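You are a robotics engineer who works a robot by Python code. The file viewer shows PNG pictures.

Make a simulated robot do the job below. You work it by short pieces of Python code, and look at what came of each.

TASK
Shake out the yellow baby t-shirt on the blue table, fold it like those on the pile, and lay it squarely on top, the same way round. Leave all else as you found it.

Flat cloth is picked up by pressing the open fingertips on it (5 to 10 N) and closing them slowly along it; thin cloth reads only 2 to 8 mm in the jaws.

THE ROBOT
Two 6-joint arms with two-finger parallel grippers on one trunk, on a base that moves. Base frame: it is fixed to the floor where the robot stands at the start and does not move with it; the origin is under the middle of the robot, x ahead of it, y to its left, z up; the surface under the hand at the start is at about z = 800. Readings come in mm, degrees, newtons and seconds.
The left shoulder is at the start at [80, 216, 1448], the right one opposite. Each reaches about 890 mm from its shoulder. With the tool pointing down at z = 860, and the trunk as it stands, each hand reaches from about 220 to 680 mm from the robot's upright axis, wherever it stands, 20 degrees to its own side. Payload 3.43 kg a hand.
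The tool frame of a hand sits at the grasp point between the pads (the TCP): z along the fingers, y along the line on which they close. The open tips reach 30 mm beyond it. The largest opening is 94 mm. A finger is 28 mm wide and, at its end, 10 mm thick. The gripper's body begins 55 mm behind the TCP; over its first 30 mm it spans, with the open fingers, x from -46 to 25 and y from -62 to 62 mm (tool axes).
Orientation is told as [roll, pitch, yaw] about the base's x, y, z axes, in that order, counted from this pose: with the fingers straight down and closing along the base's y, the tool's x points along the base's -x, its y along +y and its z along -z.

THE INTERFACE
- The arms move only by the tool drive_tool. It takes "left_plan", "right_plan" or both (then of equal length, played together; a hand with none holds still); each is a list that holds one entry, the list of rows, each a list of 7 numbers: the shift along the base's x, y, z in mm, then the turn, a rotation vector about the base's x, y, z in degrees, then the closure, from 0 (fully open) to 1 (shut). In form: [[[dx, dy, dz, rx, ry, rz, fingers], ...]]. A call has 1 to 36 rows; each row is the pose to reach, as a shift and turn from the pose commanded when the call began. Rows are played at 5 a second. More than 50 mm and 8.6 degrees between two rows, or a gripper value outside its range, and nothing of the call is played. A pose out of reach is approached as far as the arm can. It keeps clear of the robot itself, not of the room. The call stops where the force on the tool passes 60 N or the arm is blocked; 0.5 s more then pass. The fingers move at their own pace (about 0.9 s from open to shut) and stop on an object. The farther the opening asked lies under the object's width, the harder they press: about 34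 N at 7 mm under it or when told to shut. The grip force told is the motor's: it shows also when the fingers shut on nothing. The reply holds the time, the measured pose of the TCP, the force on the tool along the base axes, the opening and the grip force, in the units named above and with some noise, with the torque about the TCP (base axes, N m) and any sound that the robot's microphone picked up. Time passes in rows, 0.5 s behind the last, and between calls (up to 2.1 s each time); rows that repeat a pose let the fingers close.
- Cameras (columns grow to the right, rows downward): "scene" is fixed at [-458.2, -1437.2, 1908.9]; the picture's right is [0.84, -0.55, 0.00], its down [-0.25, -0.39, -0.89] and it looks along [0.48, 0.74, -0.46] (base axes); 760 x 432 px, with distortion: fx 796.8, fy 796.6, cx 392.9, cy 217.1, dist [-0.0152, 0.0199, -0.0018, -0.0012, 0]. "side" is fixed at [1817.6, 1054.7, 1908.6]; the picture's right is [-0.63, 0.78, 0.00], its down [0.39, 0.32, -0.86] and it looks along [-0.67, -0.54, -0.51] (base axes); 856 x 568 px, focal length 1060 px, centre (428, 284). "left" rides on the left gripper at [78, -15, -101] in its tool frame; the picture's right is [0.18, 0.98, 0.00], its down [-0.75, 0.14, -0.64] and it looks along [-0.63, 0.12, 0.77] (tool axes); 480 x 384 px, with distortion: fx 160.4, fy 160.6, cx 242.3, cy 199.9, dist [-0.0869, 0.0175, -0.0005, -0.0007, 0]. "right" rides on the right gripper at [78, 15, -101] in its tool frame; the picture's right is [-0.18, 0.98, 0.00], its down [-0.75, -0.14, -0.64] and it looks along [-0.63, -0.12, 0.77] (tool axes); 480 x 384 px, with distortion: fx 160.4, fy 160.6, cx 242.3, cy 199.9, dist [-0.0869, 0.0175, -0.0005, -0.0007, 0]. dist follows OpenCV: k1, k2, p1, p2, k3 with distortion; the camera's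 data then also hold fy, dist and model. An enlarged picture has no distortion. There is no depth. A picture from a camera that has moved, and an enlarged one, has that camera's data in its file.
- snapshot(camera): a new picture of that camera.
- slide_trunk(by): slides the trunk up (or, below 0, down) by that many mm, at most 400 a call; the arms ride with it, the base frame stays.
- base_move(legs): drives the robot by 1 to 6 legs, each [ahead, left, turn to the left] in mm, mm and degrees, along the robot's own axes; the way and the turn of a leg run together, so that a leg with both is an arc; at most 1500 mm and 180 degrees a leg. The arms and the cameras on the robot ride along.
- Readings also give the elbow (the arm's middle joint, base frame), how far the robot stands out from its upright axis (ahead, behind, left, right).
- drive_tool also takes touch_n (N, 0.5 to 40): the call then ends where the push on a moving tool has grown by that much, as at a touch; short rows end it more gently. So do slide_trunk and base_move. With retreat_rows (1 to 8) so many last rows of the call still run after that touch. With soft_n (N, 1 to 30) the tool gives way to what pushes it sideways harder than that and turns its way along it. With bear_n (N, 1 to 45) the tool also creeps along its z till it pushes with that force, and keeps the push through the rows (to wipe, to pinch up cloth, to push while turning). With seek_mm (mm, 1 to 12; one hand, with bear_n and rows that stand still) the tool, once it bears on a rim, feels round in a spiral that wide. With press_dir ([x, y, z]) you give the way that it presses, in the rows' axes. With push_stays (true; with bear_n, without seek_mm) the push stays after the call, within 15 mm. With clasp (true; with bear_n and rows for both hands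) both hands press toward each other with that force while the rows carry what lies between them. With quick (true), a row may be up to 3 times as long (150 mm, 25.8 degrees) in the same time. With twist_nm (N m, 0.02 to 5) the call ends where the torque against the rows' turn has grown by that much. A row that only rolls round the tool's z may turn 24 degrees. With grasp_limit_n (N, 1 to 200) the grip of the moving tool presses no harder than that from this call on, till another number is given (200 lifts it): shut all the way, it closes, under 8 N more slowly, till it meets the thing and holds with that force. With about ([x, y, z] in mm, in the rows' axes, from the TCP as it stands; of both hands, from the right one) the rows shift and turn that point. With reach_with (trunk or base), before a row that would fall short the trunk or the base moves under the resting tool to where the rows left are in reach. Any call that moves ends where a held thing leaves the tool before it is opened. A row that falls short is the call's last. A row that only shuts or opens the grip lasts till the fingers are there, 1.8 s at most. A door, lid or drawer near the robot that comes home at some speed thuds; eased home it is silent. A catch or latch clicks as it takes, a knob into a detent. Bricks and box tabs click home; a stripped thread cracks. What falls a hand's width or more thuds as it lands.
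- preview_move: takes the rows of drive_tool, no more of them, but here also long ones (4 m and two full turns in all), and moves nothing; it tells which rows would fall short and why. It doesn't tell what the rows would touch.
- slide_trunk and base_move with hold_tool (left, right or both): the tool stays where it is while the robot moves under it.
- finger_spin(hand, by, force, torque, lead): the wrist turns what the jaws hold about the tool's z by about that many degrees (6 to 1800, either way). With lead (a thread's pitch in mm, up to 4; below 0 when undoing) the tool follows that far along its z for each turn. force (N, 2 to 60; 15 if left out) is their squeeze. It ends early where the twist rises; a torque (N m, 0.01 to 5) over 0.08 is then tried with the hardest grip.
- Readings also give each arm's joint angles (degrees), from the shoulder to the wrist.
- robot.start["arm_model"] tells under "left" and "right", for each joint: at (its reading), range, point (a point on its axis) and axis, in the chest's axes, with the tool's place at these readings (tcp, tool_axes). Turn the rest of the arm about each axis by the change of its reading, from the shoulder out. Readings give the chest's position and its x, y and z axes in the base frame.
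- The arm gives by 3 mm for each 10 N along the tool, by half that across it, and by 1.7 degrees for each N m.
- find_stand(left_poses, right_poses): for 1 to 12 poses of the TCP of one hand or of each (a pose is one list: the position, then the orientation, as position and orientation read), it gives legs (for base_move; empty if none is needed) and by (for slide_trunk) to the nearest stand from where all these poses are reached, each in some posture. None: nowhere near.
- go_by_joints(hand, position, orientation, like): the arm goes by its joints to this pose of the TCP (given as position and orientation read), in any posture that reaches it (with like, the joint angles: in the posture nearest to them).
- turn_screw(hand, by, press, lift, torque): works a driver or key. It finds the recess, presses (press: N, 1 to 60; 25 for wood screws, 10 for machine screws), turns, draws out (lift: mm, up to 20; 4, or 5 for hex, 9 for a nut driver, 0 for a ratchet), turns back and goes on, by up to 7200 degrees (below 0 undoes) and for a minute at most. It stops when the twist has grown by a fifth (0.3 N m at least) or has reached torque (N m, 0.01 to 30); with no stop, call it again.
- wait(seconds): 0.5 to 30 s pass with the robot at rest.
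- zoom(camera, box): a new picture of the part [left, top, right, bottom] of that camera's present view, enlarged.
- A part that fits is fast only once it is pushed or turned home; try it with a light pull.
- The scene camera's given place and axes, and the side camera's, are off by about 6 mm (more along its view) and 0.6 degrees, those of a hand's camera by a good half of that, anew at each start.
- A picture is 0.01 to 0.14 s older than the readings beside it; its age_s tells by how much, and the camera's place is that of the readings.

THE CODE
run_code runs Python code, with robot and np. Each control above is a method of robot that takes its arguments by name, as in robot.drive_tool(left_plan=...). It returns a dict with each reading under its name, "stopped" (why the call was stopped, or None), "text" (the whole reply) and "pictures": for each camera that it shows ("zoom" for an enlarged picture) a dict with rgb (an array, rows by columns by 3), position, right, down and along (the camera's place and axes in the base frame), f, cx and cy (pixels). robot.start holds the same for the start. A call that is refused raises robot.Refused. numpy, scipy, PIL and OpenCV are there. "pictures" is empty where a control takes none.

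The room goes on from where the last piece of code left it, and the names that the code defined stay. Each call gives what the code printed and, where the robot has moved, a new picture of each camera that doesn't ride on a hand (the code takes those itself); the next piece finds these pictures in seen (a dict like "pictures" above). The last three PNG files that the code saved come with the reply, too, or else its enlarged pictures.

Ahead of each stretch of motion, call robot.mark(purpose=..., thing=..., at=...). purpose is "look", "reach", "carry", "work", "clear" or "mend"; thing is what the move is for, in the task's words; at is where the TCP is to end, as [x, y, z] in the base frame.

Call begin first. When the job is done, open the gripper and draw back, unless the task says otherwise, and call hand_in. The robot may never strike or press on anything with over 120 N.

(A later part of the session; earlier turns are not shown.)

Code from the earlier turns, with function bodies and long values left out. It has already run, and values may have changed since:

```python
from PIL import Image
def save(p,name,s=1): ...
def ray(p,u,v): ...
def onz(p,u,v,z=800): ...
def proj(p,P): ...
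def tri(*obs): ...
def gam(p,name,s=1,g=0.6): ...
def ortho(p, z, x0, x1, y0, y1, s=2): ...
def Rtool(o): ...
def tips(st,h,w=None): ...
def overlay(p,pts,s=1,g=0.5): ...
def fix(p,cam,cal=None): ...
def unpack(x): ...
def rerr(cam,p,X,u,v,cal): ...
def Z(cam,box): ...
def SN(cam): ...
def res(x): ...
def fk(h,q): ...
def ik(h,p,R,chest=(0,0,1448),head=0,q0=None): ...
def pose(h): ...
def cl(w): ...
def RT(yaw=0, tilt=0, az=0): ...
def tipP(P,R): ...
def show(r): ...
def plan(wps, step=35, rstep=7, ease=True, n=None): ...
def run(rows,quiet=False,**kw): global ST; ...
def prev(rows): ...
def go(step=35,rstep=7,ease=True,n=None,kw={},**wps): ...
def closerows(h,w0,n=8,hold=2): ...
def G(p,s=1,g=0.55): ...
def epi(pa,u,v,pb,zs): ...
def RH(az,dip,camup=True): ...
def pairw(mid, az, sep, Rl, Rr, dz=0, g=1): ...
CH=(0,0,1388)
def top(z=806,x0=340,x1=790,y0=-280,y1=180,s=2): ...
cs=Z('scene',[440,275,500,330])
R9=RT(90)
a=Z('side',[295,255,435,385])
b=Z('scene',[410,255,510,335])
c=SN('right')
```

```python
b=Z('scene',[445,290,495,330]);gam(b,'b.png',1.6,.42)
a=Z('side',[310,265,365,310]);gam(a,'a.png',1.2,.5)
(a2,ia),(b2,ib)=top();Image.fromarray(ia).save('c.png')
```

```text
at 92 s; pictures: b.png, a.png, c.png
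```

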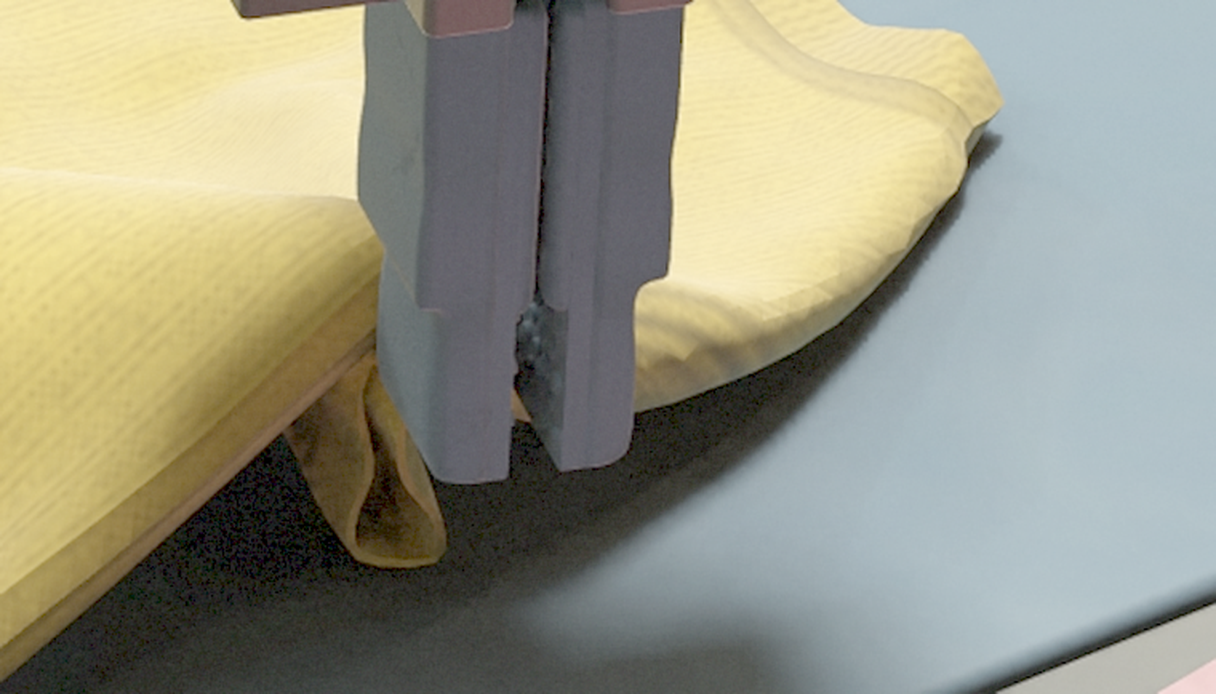

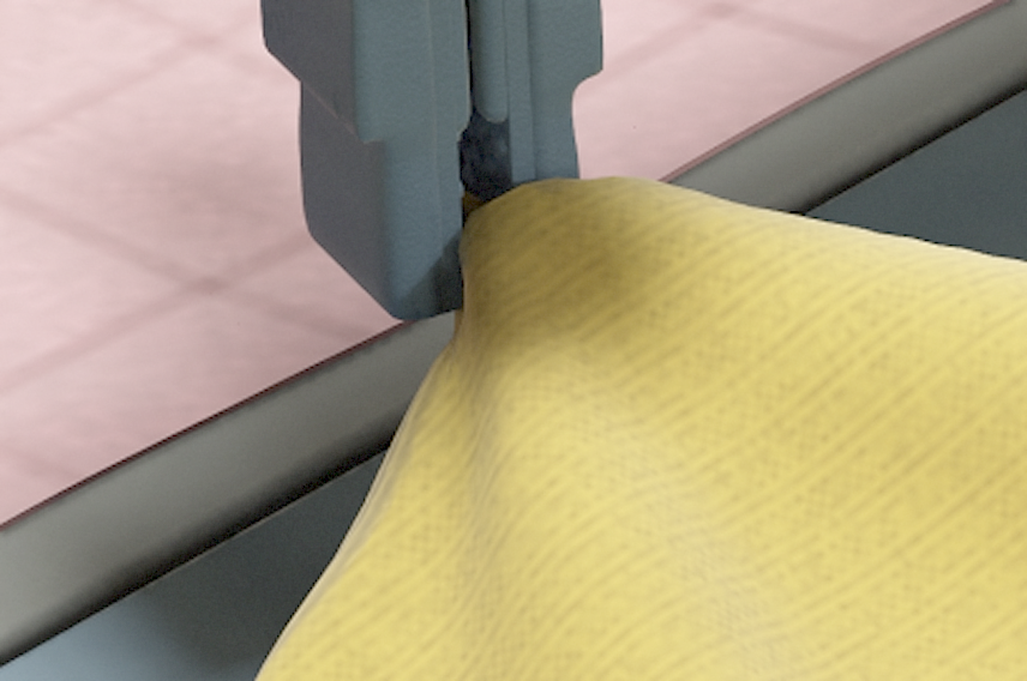

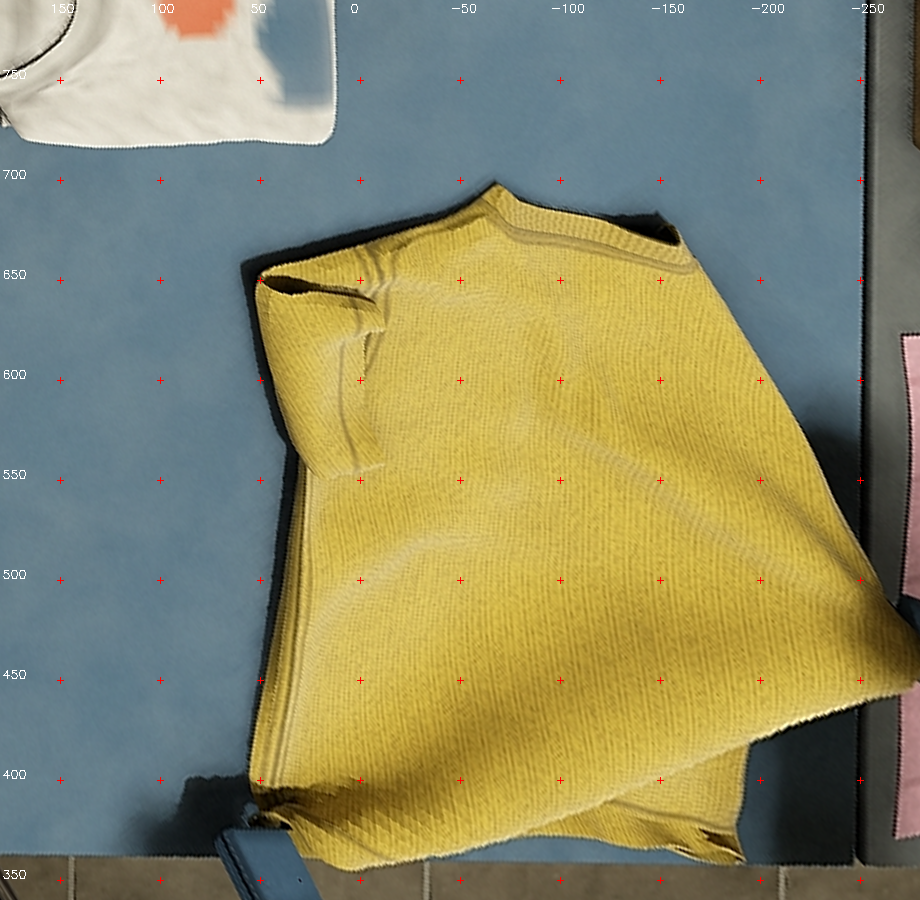

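```python
W=[([538,-200,880],RT(74)),([547,-160,902],RT(80,5,-90)),([552,-115,900],RT(84,12,-90))]
w=[(tipP(P,R),R,1) for P,R in W]
robot.mark(purpose='work',thing='yellow baby t-shirt, turn the right side inward',at=w[-1][0].round().tolist())
r=go(right=w,step=16,rstep=4)
a=Z('side',[295,255,455,395]);b=Z('scene',[410,255,510,335]);c=SN('right')
gam(a,'a.png',1.3,.8);gam(b,'b.png',1.5,.6);gam(c,'c.png',2,.6)
```

```text
stopped: None t 94.9
left [374.5  66.4 842.1] [-25.1, -0.2, 89.8] tip [387.   66.4 815.4] F [-0.3, 0.1, 0.6] w 2.0 g 33.8 q [-36.0, -16.0, 0.0, 112.0, -15.0, -76.0, 127.0]
right [ 551.7 -109.2  928.4] [-1.5, 11.7, 83.7] tip [ 551.8 -115.2  899.5] F [0.7, -0.1, -1.0] w 5.9 g 6.5 q [-18.0, 24.0, 0.0, 83.0, -12.0, -110.0, -70.0]
chest [0.3, -0.0, 1388.8] [-0.0, -0.3, -0.2] []
at 95 s; pictures: scene, side, a.png, b.png, c.png
```

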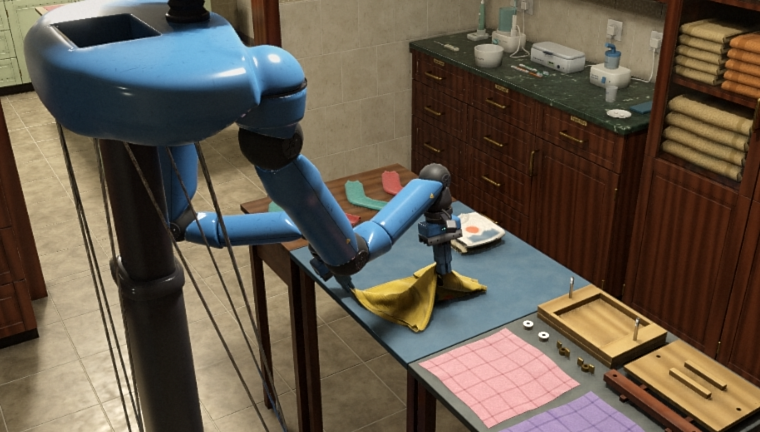

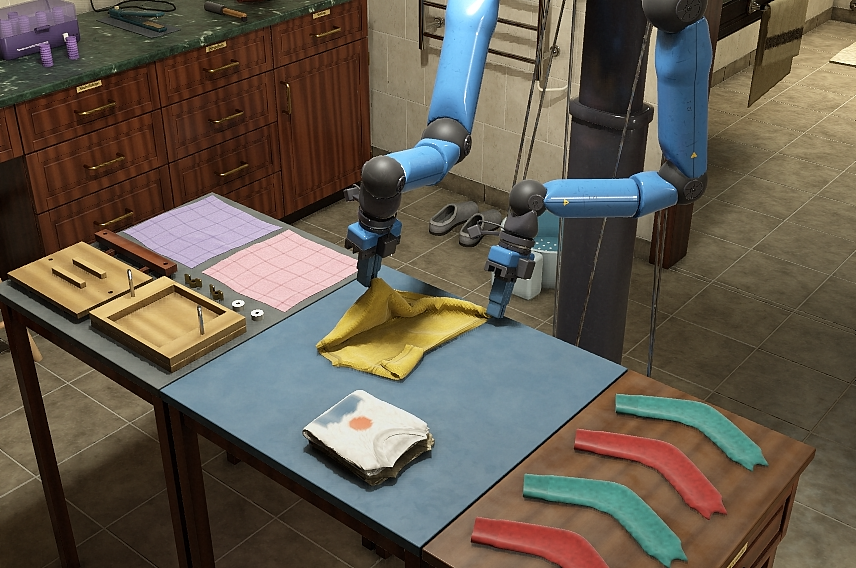

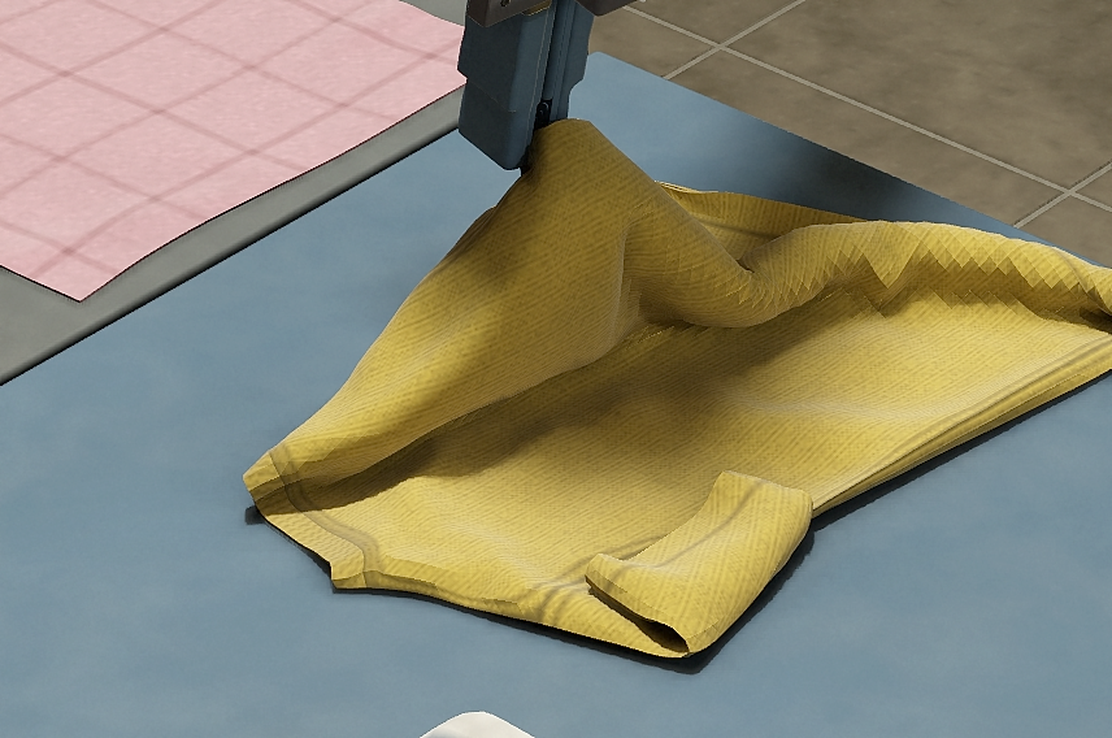

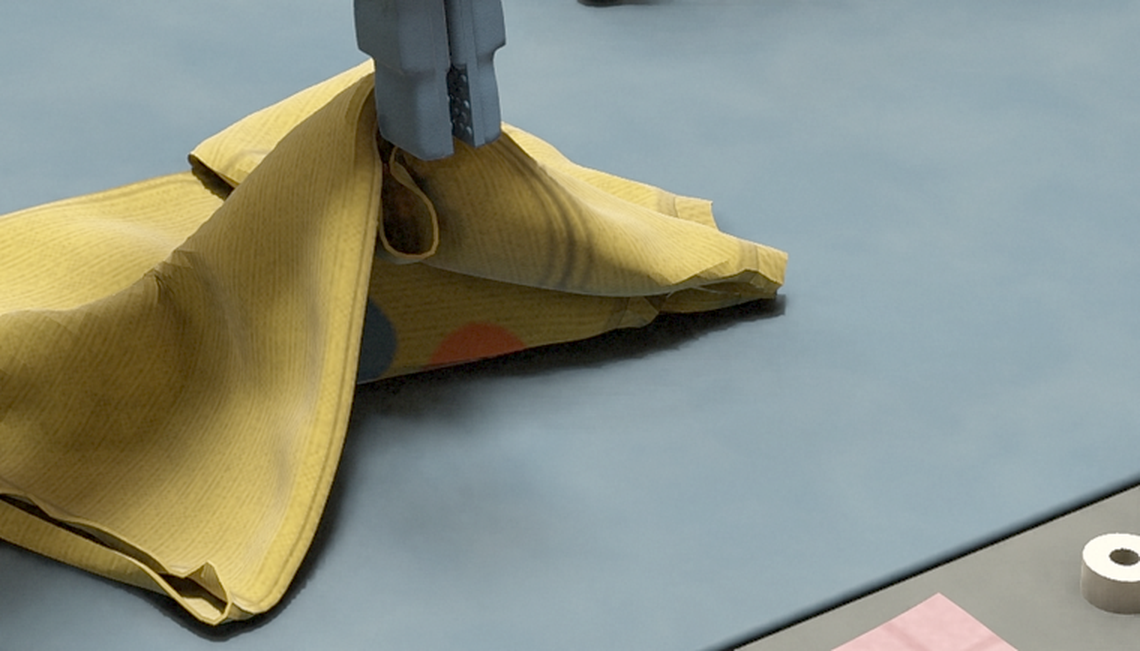

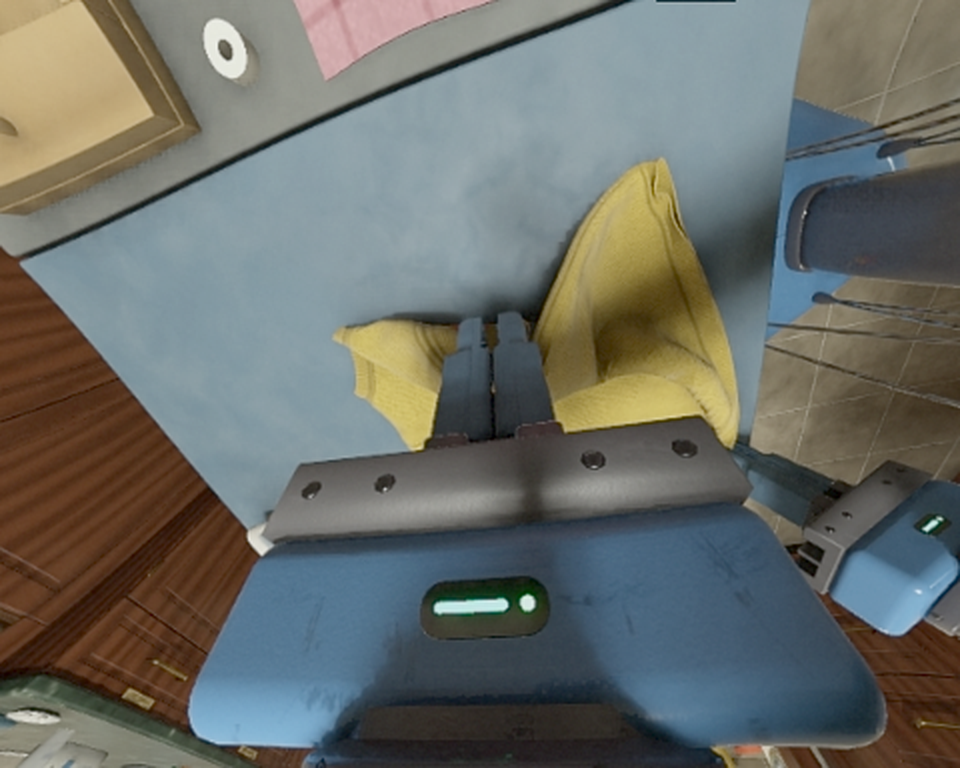

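```python
W=[([556,-160,888],RT(86,5,-90)),([558,-198,858],RT(90)),([559,-205,838],RT(90)),([561,-194,820],RT(90)),([563,-181,812],RT(90))]
w=[(tipP(P,R),R,1) for P,R in W]
robot.mark(purpose='mend',thing='yellow baby t-shirt, lay the right side back with the cuff corner out',at=w[-1][0].round().tolist())
r=go(right=w,step=14,rstep=4)
a=Z('side',[295,255,455,395]);b=Z('scene',[420,265,510,335]);c=SN('right')
gam(a,'a.png',1.3,.8);gam(b,'b.png',1.5,.6);gam(c,'c.png',2,.6)
```

```text
stopped: None t 98.2
left [374.4  66.4 842.1] [-25.1, -0.2, 89.8] tip [386.9  66.4 815.4] F [-0.4, 0.2, 0.7] w 2.0 g 34.0 q [-36.0, -16.0, 0.0, 112.0, -15.0, -76.0, 127.0]
right [ 563.3 -180.9  841.3] [0.1, 0.4, 90.0] tip [ 563.2 -181.1  811.8] F [1.0, -0.3, 0.7] w 5.9 g 5.7 q [-4.0, 21.0, 0.0, 72.0, -0.0, -94.0, -86.0]
chest [0.2, 0.1, 1388.8] [-0.0, -0.3, -0.2] []
at 98 s; pictures: scene, side, a.png, b.png, c.png
```

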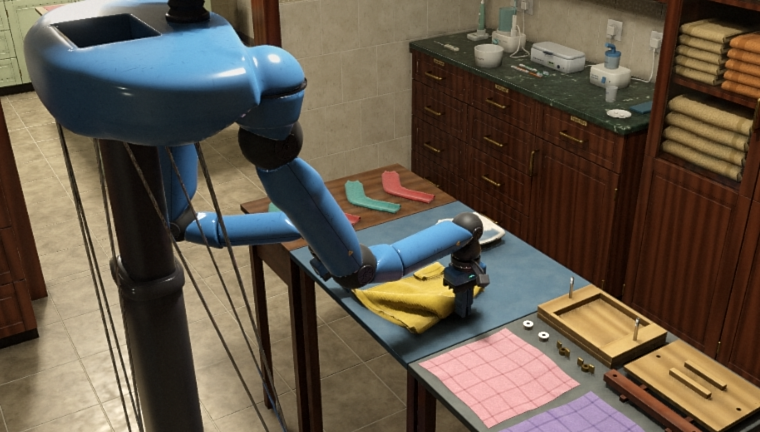

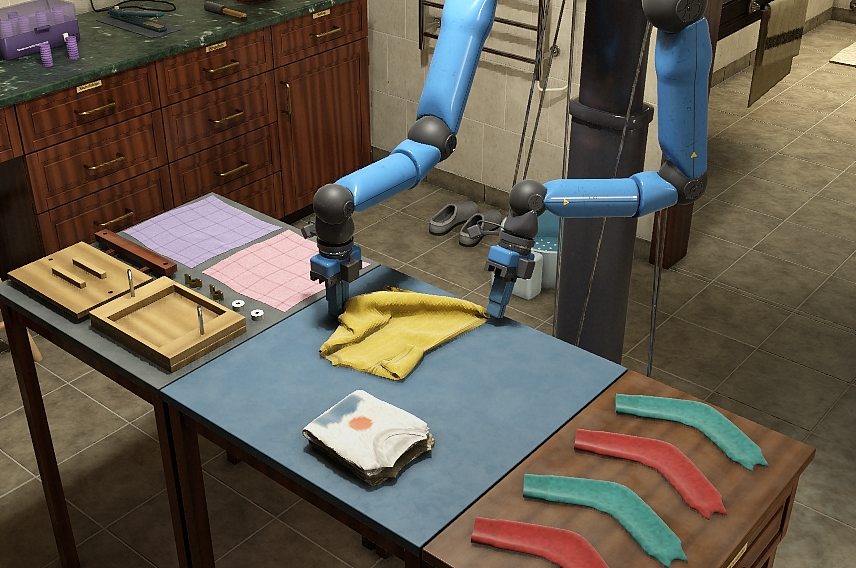

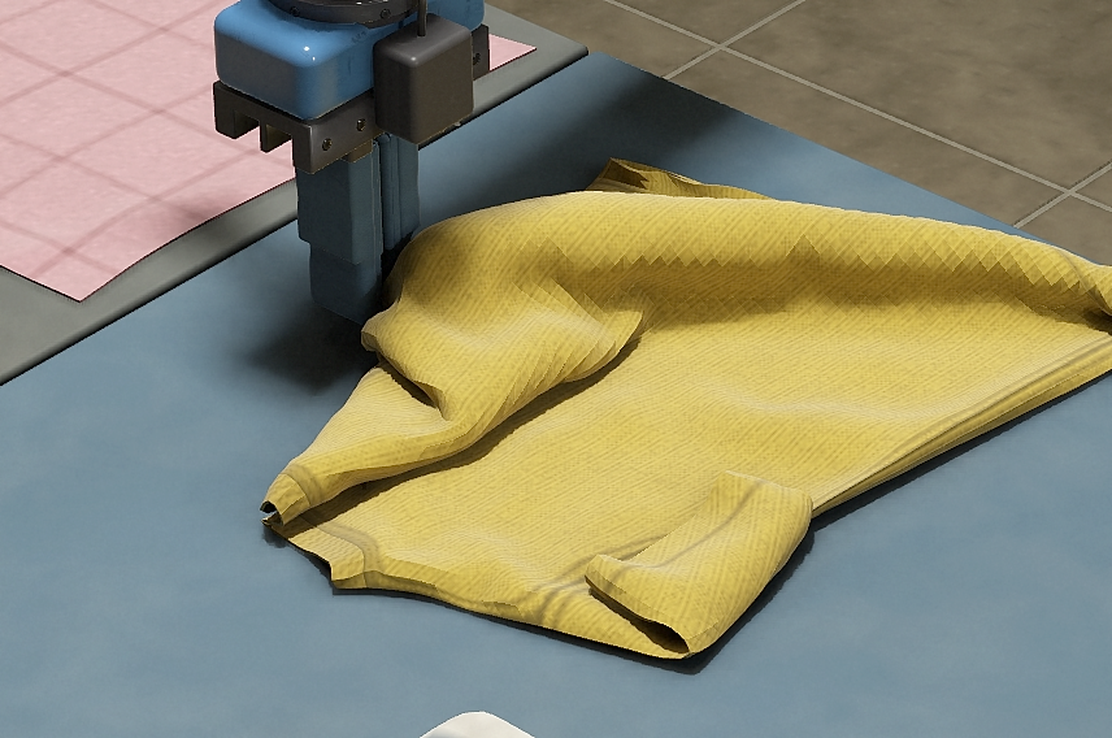

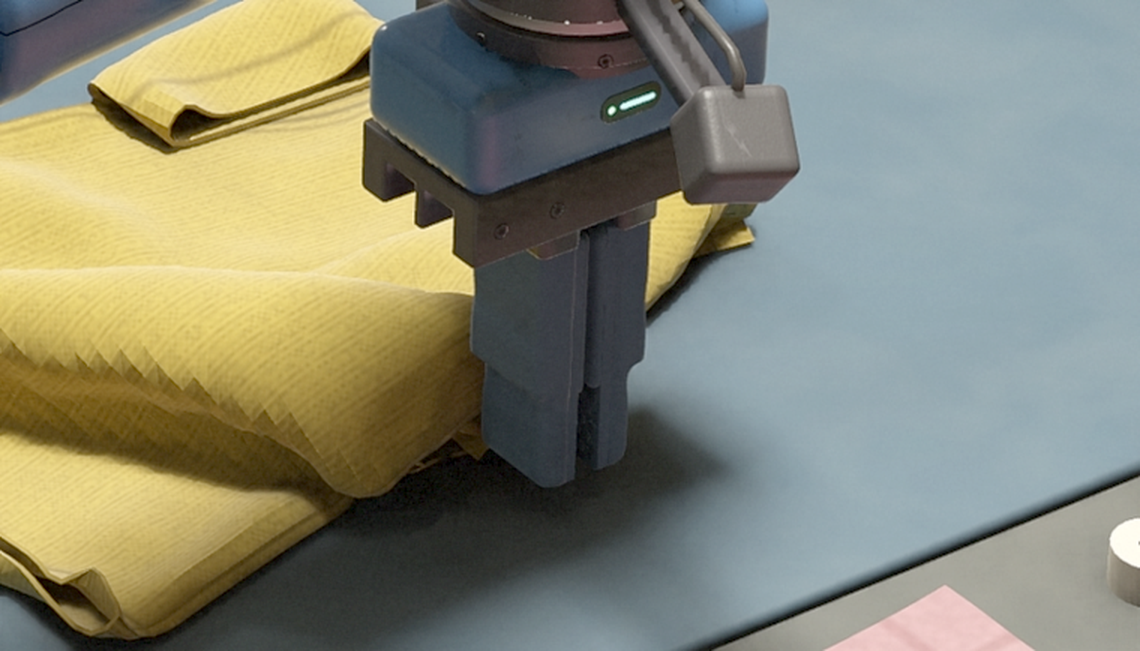

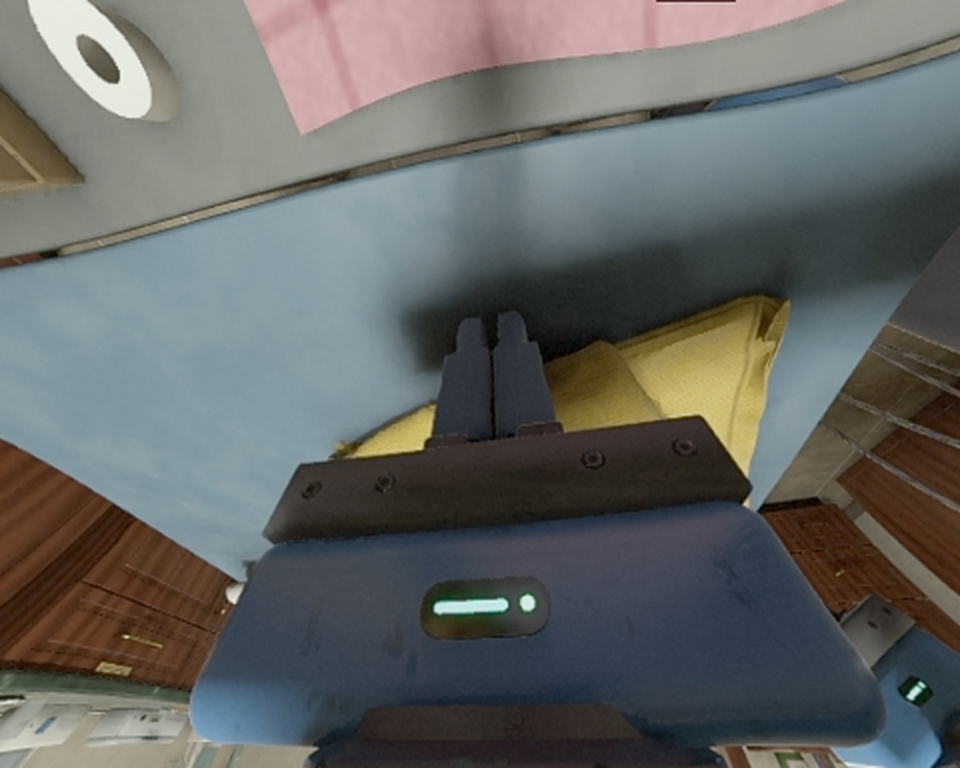

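```python
W=[([561,-185,845],RT(90,15,-90)),([560,-175,862],RT(90,52,-90))]
w=[(tipP(P,R),R,1) for P,R in W]
for P,R,_ in w: print(ik('right',P,R,chest=CH))
rows=plan({'right':w},step=16,rstep=6);prev(rows)
robot.mark(purpose='mend',thing='yellow baby t-shirt, swing the right cuff corner out',at=w[-1][0].round().tolist())
r=run(rows)
a=Z('side',[295,255,455,395]);b=Z('scene',[420,265,510,335]);c=SN('right')
gam(a,'a.png',1.3,.8);gam(b,'b.png',1.5,.6);gam(c,'c.png',2,.6)
```

```text
(array([ -11.,   22.,    0.,   76.,  -15., -100.,  -82.]), 0.0, array([ 247., -184., 1066.]))
(array([ -25.,   32.,    0.,   47.,  -47., -102.,  -66.]), 0.0, array([ 284., -120., 1102.]))
{'right': 10} every row is in reach
stopped: None t 100.8
left [374.3  66.4 842.2] [-25.1, -0.2, 89.8] tip [386.8  66.4 815.5] F [-0.4, 0.3, 0.6] w 2.0 g 33.9 q [-36.0, -16.0, 0.0, 112.0, -15.0, -76.0, 127.0]
right [ 560.2 -152.1  881.7] [0.2, 51.7, 90.3] tip [ 560.2 -175.3  863.4] F [1.6, -0.7, 0.8] w 5.9 g 5.4 q [-25.0, 32.0, 0.0, 48.0, -47.0, -102.0, -66.0]
chest [0.1, -0.0, 1388.8] [-0.0, -0.3, -0.2] []
at 101 s; pictures: scene, side, a.png, b.png, c.png
```

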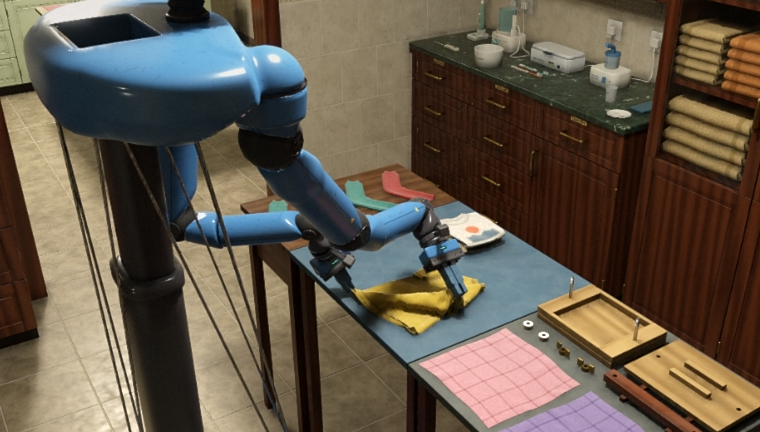

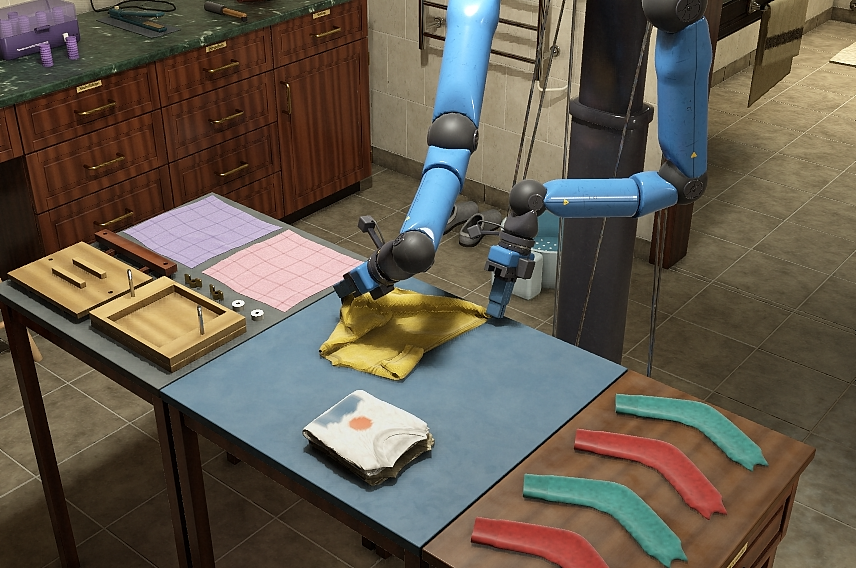

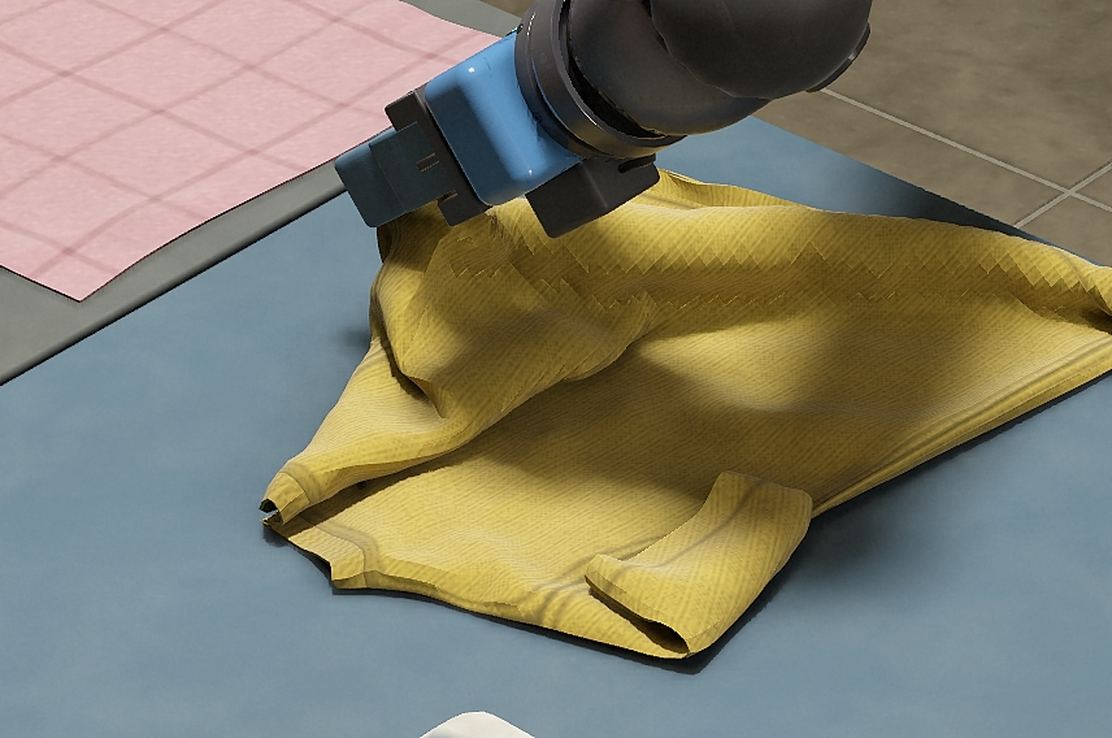

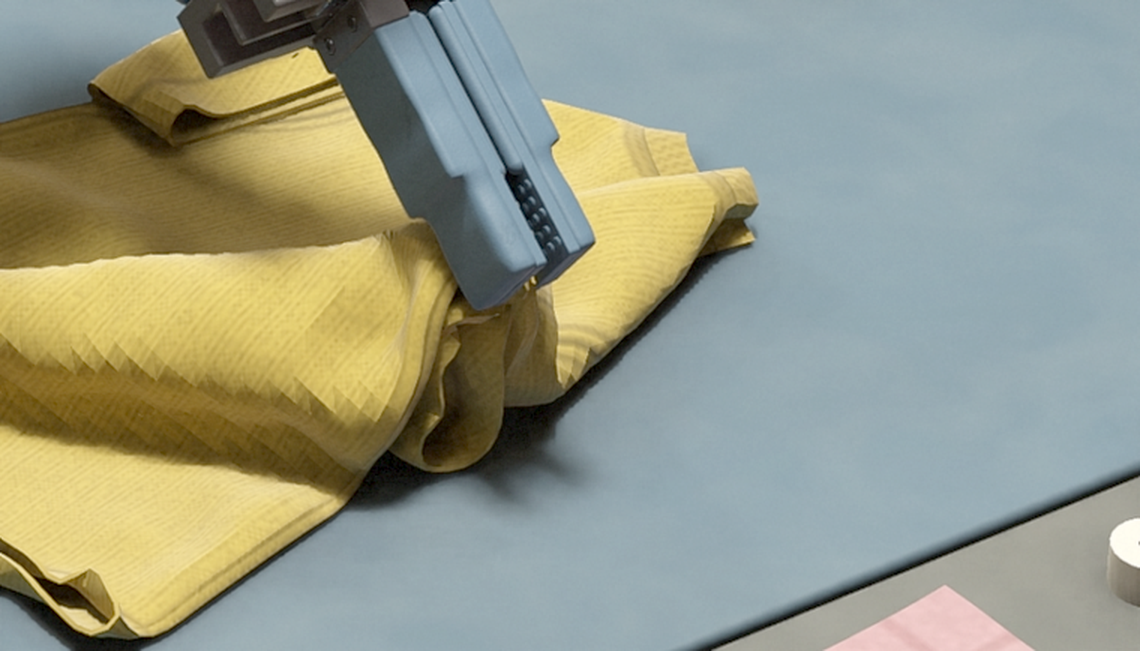

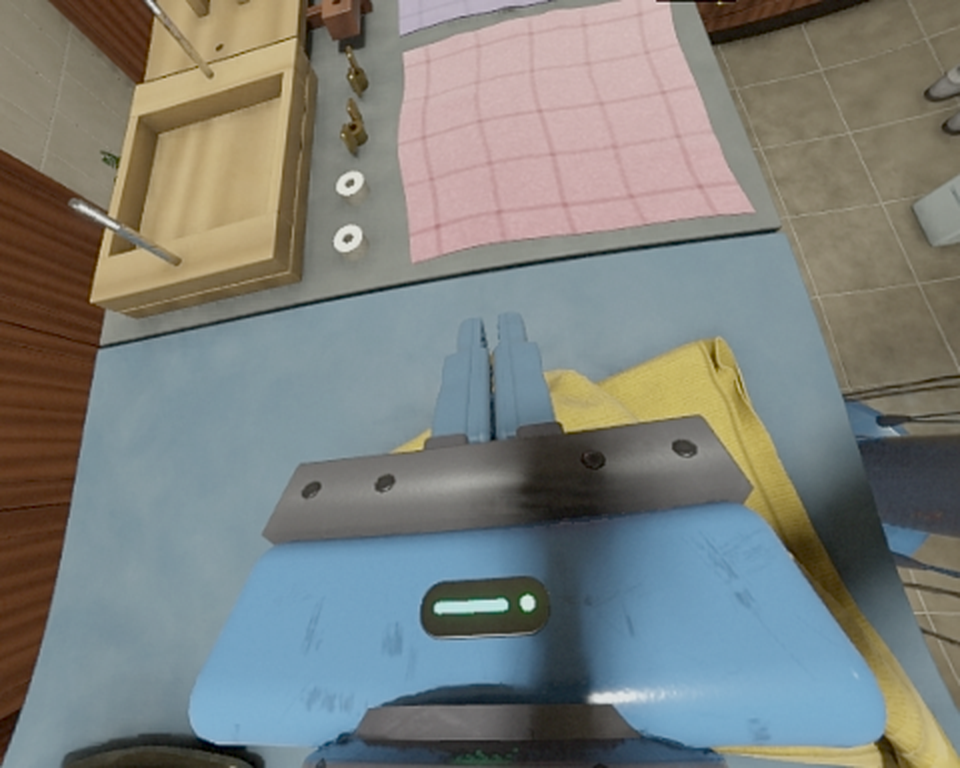

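```python
W=[([561,-150,853],RT(90,48,-90)),([562,-125,840],RT(90,40,-90))]
w=[(tipP(P,R),R,1) for P,R in W]
robot.mark(purpose='mend',thing='yellow baby t-shirt, expose the right cuff corner',at=w[-1][0].round().tolist())
r=go(right=w,step=14,rstep=5)
b=Z('scene',[420,265,510,335]);gam(b,'b.png',1.5,.6)
```

```text
stopped: None t 102.4
left [374.4  66.4 842.1] [-25.1, -0.2, 89.8] tip [386.9  66.4 815.4] F [-0.3, 0.3, 0.6] w 2.0 g 34.1 q [-36.0, -16.0, 0.0, 112.0, -15.0, -76.0, 127.0]
right [ 561.9 -105.4  861.1] [0.0, 39.9, 89.7] tip [ 561.8 -124.3  838.5] F [1.8, -2.6, -0.3] w 5.9 g 6.3 q [-27.0, 34.0, 0.0, 46.0, -35.0, -99.0, -63.0]
chest [0.2, -0.0, 1388.8] [-0.0, -0.3, -0.2] []
at 102 s; pictures: scene, side, b.png
```

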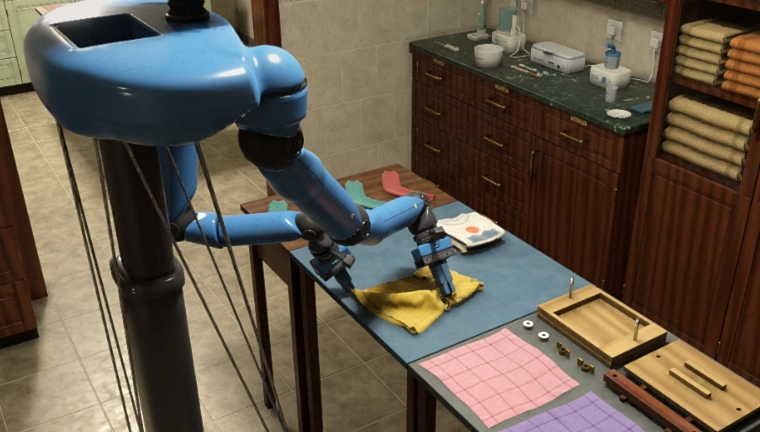

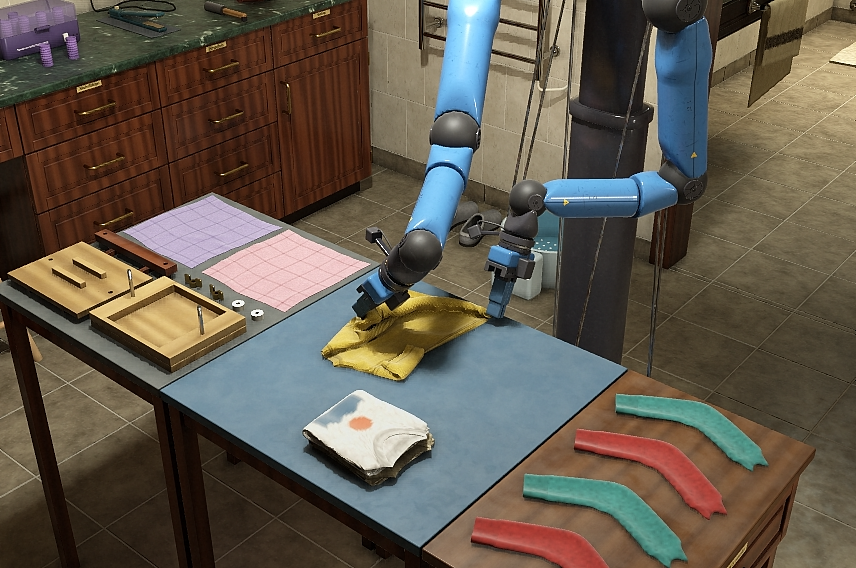

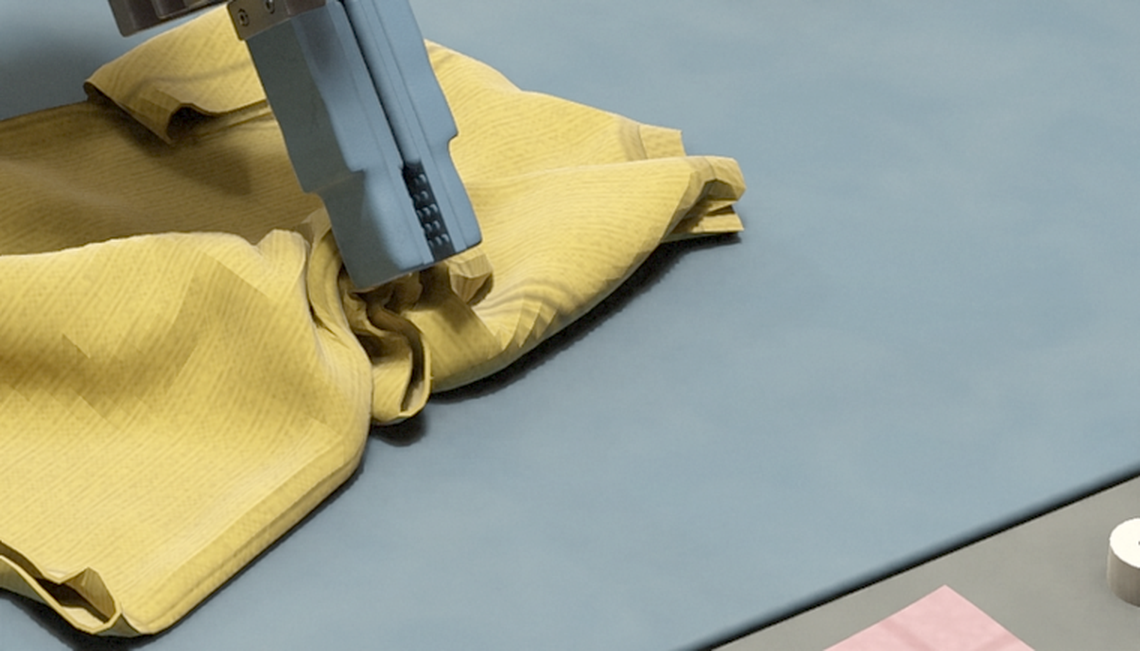

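```python
P,Rr=pose('right')
robot.mark(purpose='clear',thing='yellow baby t-shirt, right armpit',at=(P+[0,0,45]).round().tolist())
run({'right':np.array([[0,0,0,0,0,0,cl(20)],[0,0,0,0,0,0,cl(20)]])},quiet=True)
r=go(right=[(P+[0,-2,22],Rr,cl(22)),(tipP([552,-150,885],RT(90,15,-90)),RT(90,15,-90),cl(28)),(tipP([548,-168,872],R9),R9,cl(30))],step=25)
a=Z('side',[295,255,455,395]);b=Z('scene',[420,275,480,325]);c=Z('right',[170,100,320,220])
gam(a,'a.png',1.3,.8);gam(b,'b.png',1.5,.6);gam(c,'c.png',2,.6)
```

```text
stopped: None t 105.6
left [374.3  66.5 842.2] [-25.1, -0.2, 89.8] tip [386.8  66.5 815.5] F [-0.3, 0.4, 0.6] w 2.0 g 34.3 q [-36.0, -16.0, 0.0, 112.0, -15.0, -76.0, 127.0]
right [ 547.7 -168.5  901.4] [-0.4, 0.1, 90.0] tip [ 547.9 -168.6  871.9] F [1.7, 0.5, 1.9] w 31.0 g 0.0 q [-6.0, 19.0, 0.0, 86.0, -0.0, -105.0, -84.0]
chest [0.1, 0.2, 1388.8] [-0.0, -0.3, -0.2] []
at 106 s; pictures: scene, side, a.png, b.png, c.png
```

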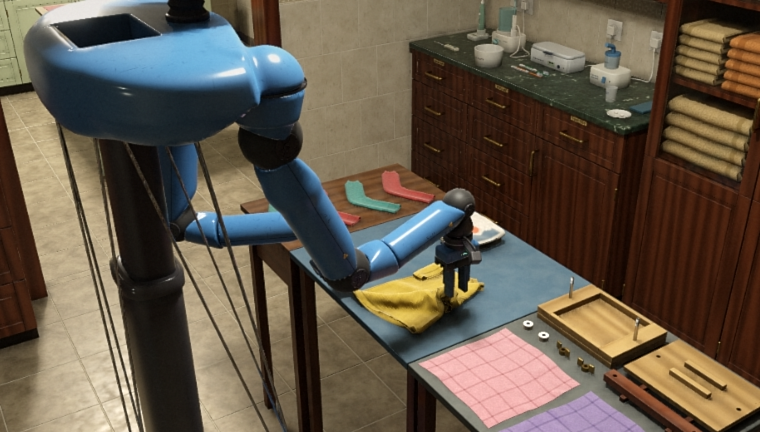

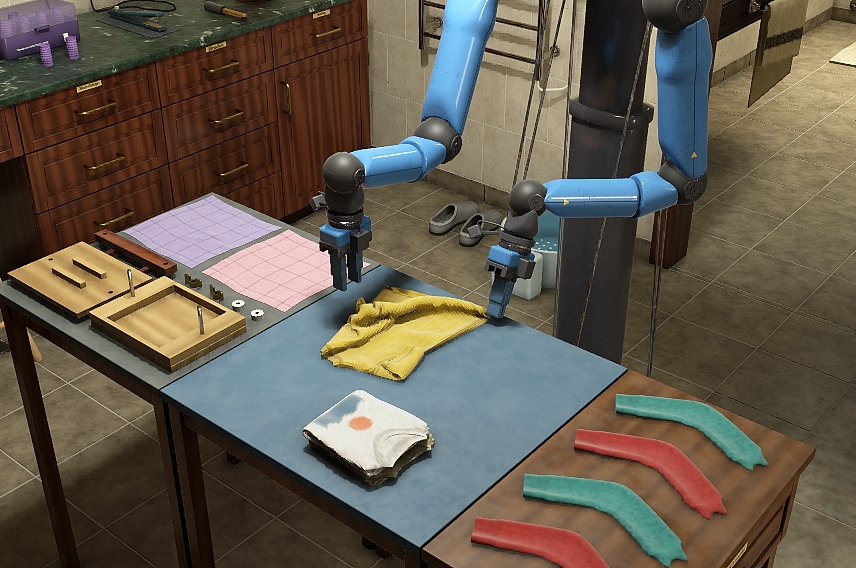

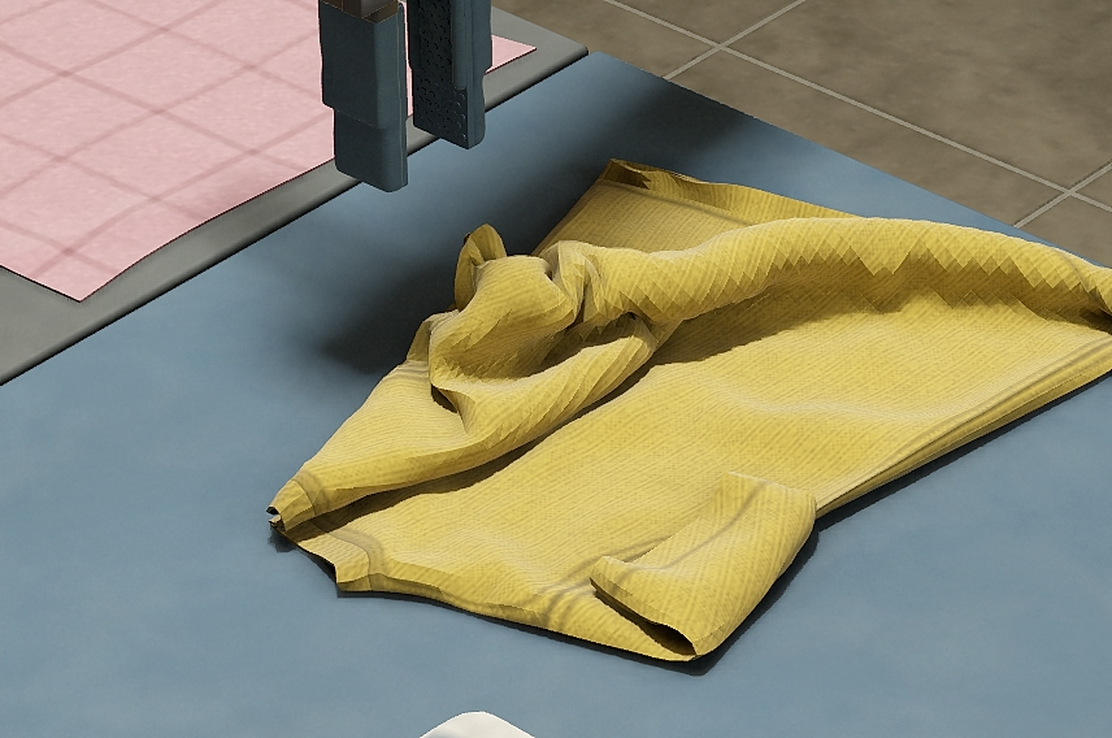

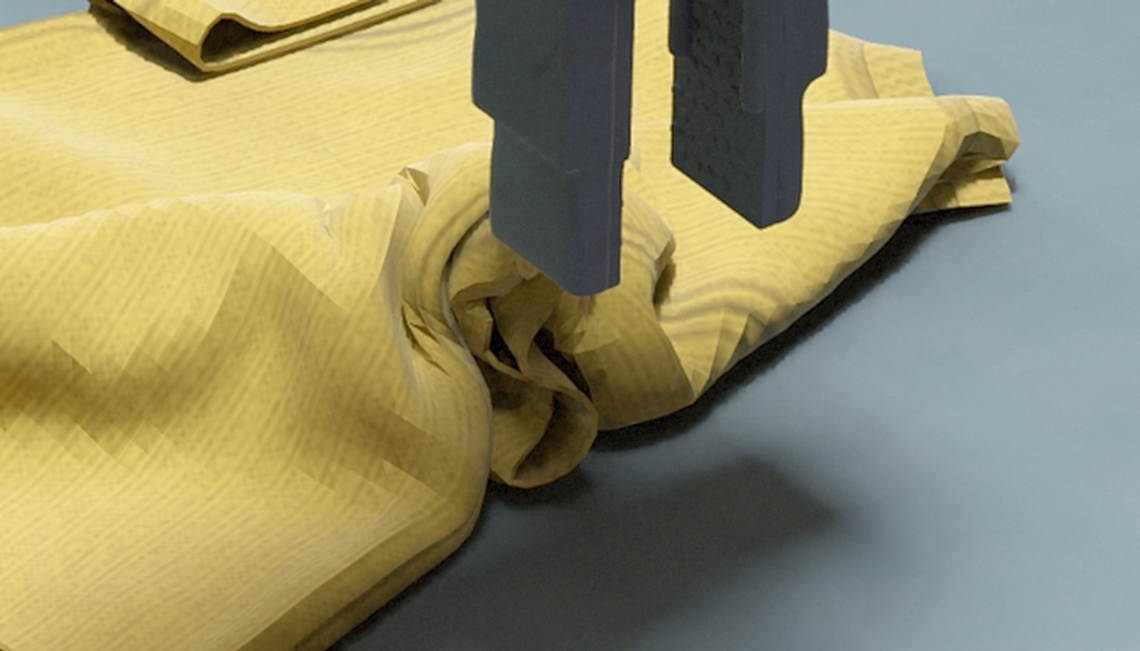

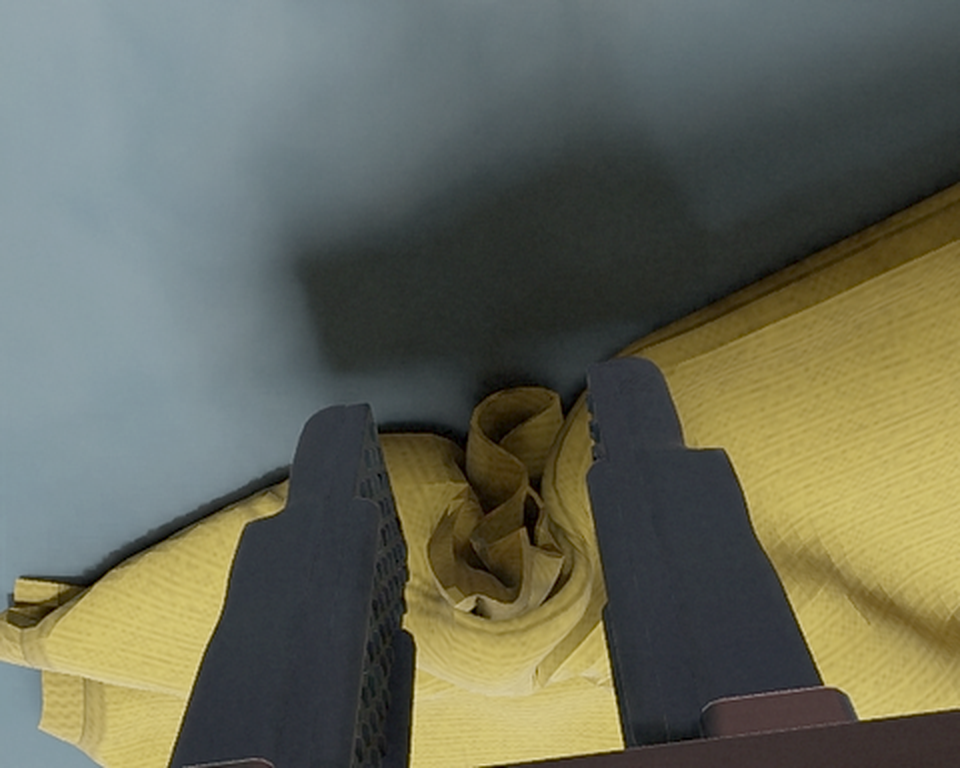

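```python
c=Z('right',[225,152,275,202]);gam(c,'c.png',2,.55)
b=Z('scene',[440,293,466,315]);gam(b,'b.png',1.3,.5)
a=Z('side',[352,290,382,320]);gam(a,'a.png',1,.55)
```

```text
at 106 s; pictures: c.png, b.png, a.png
```

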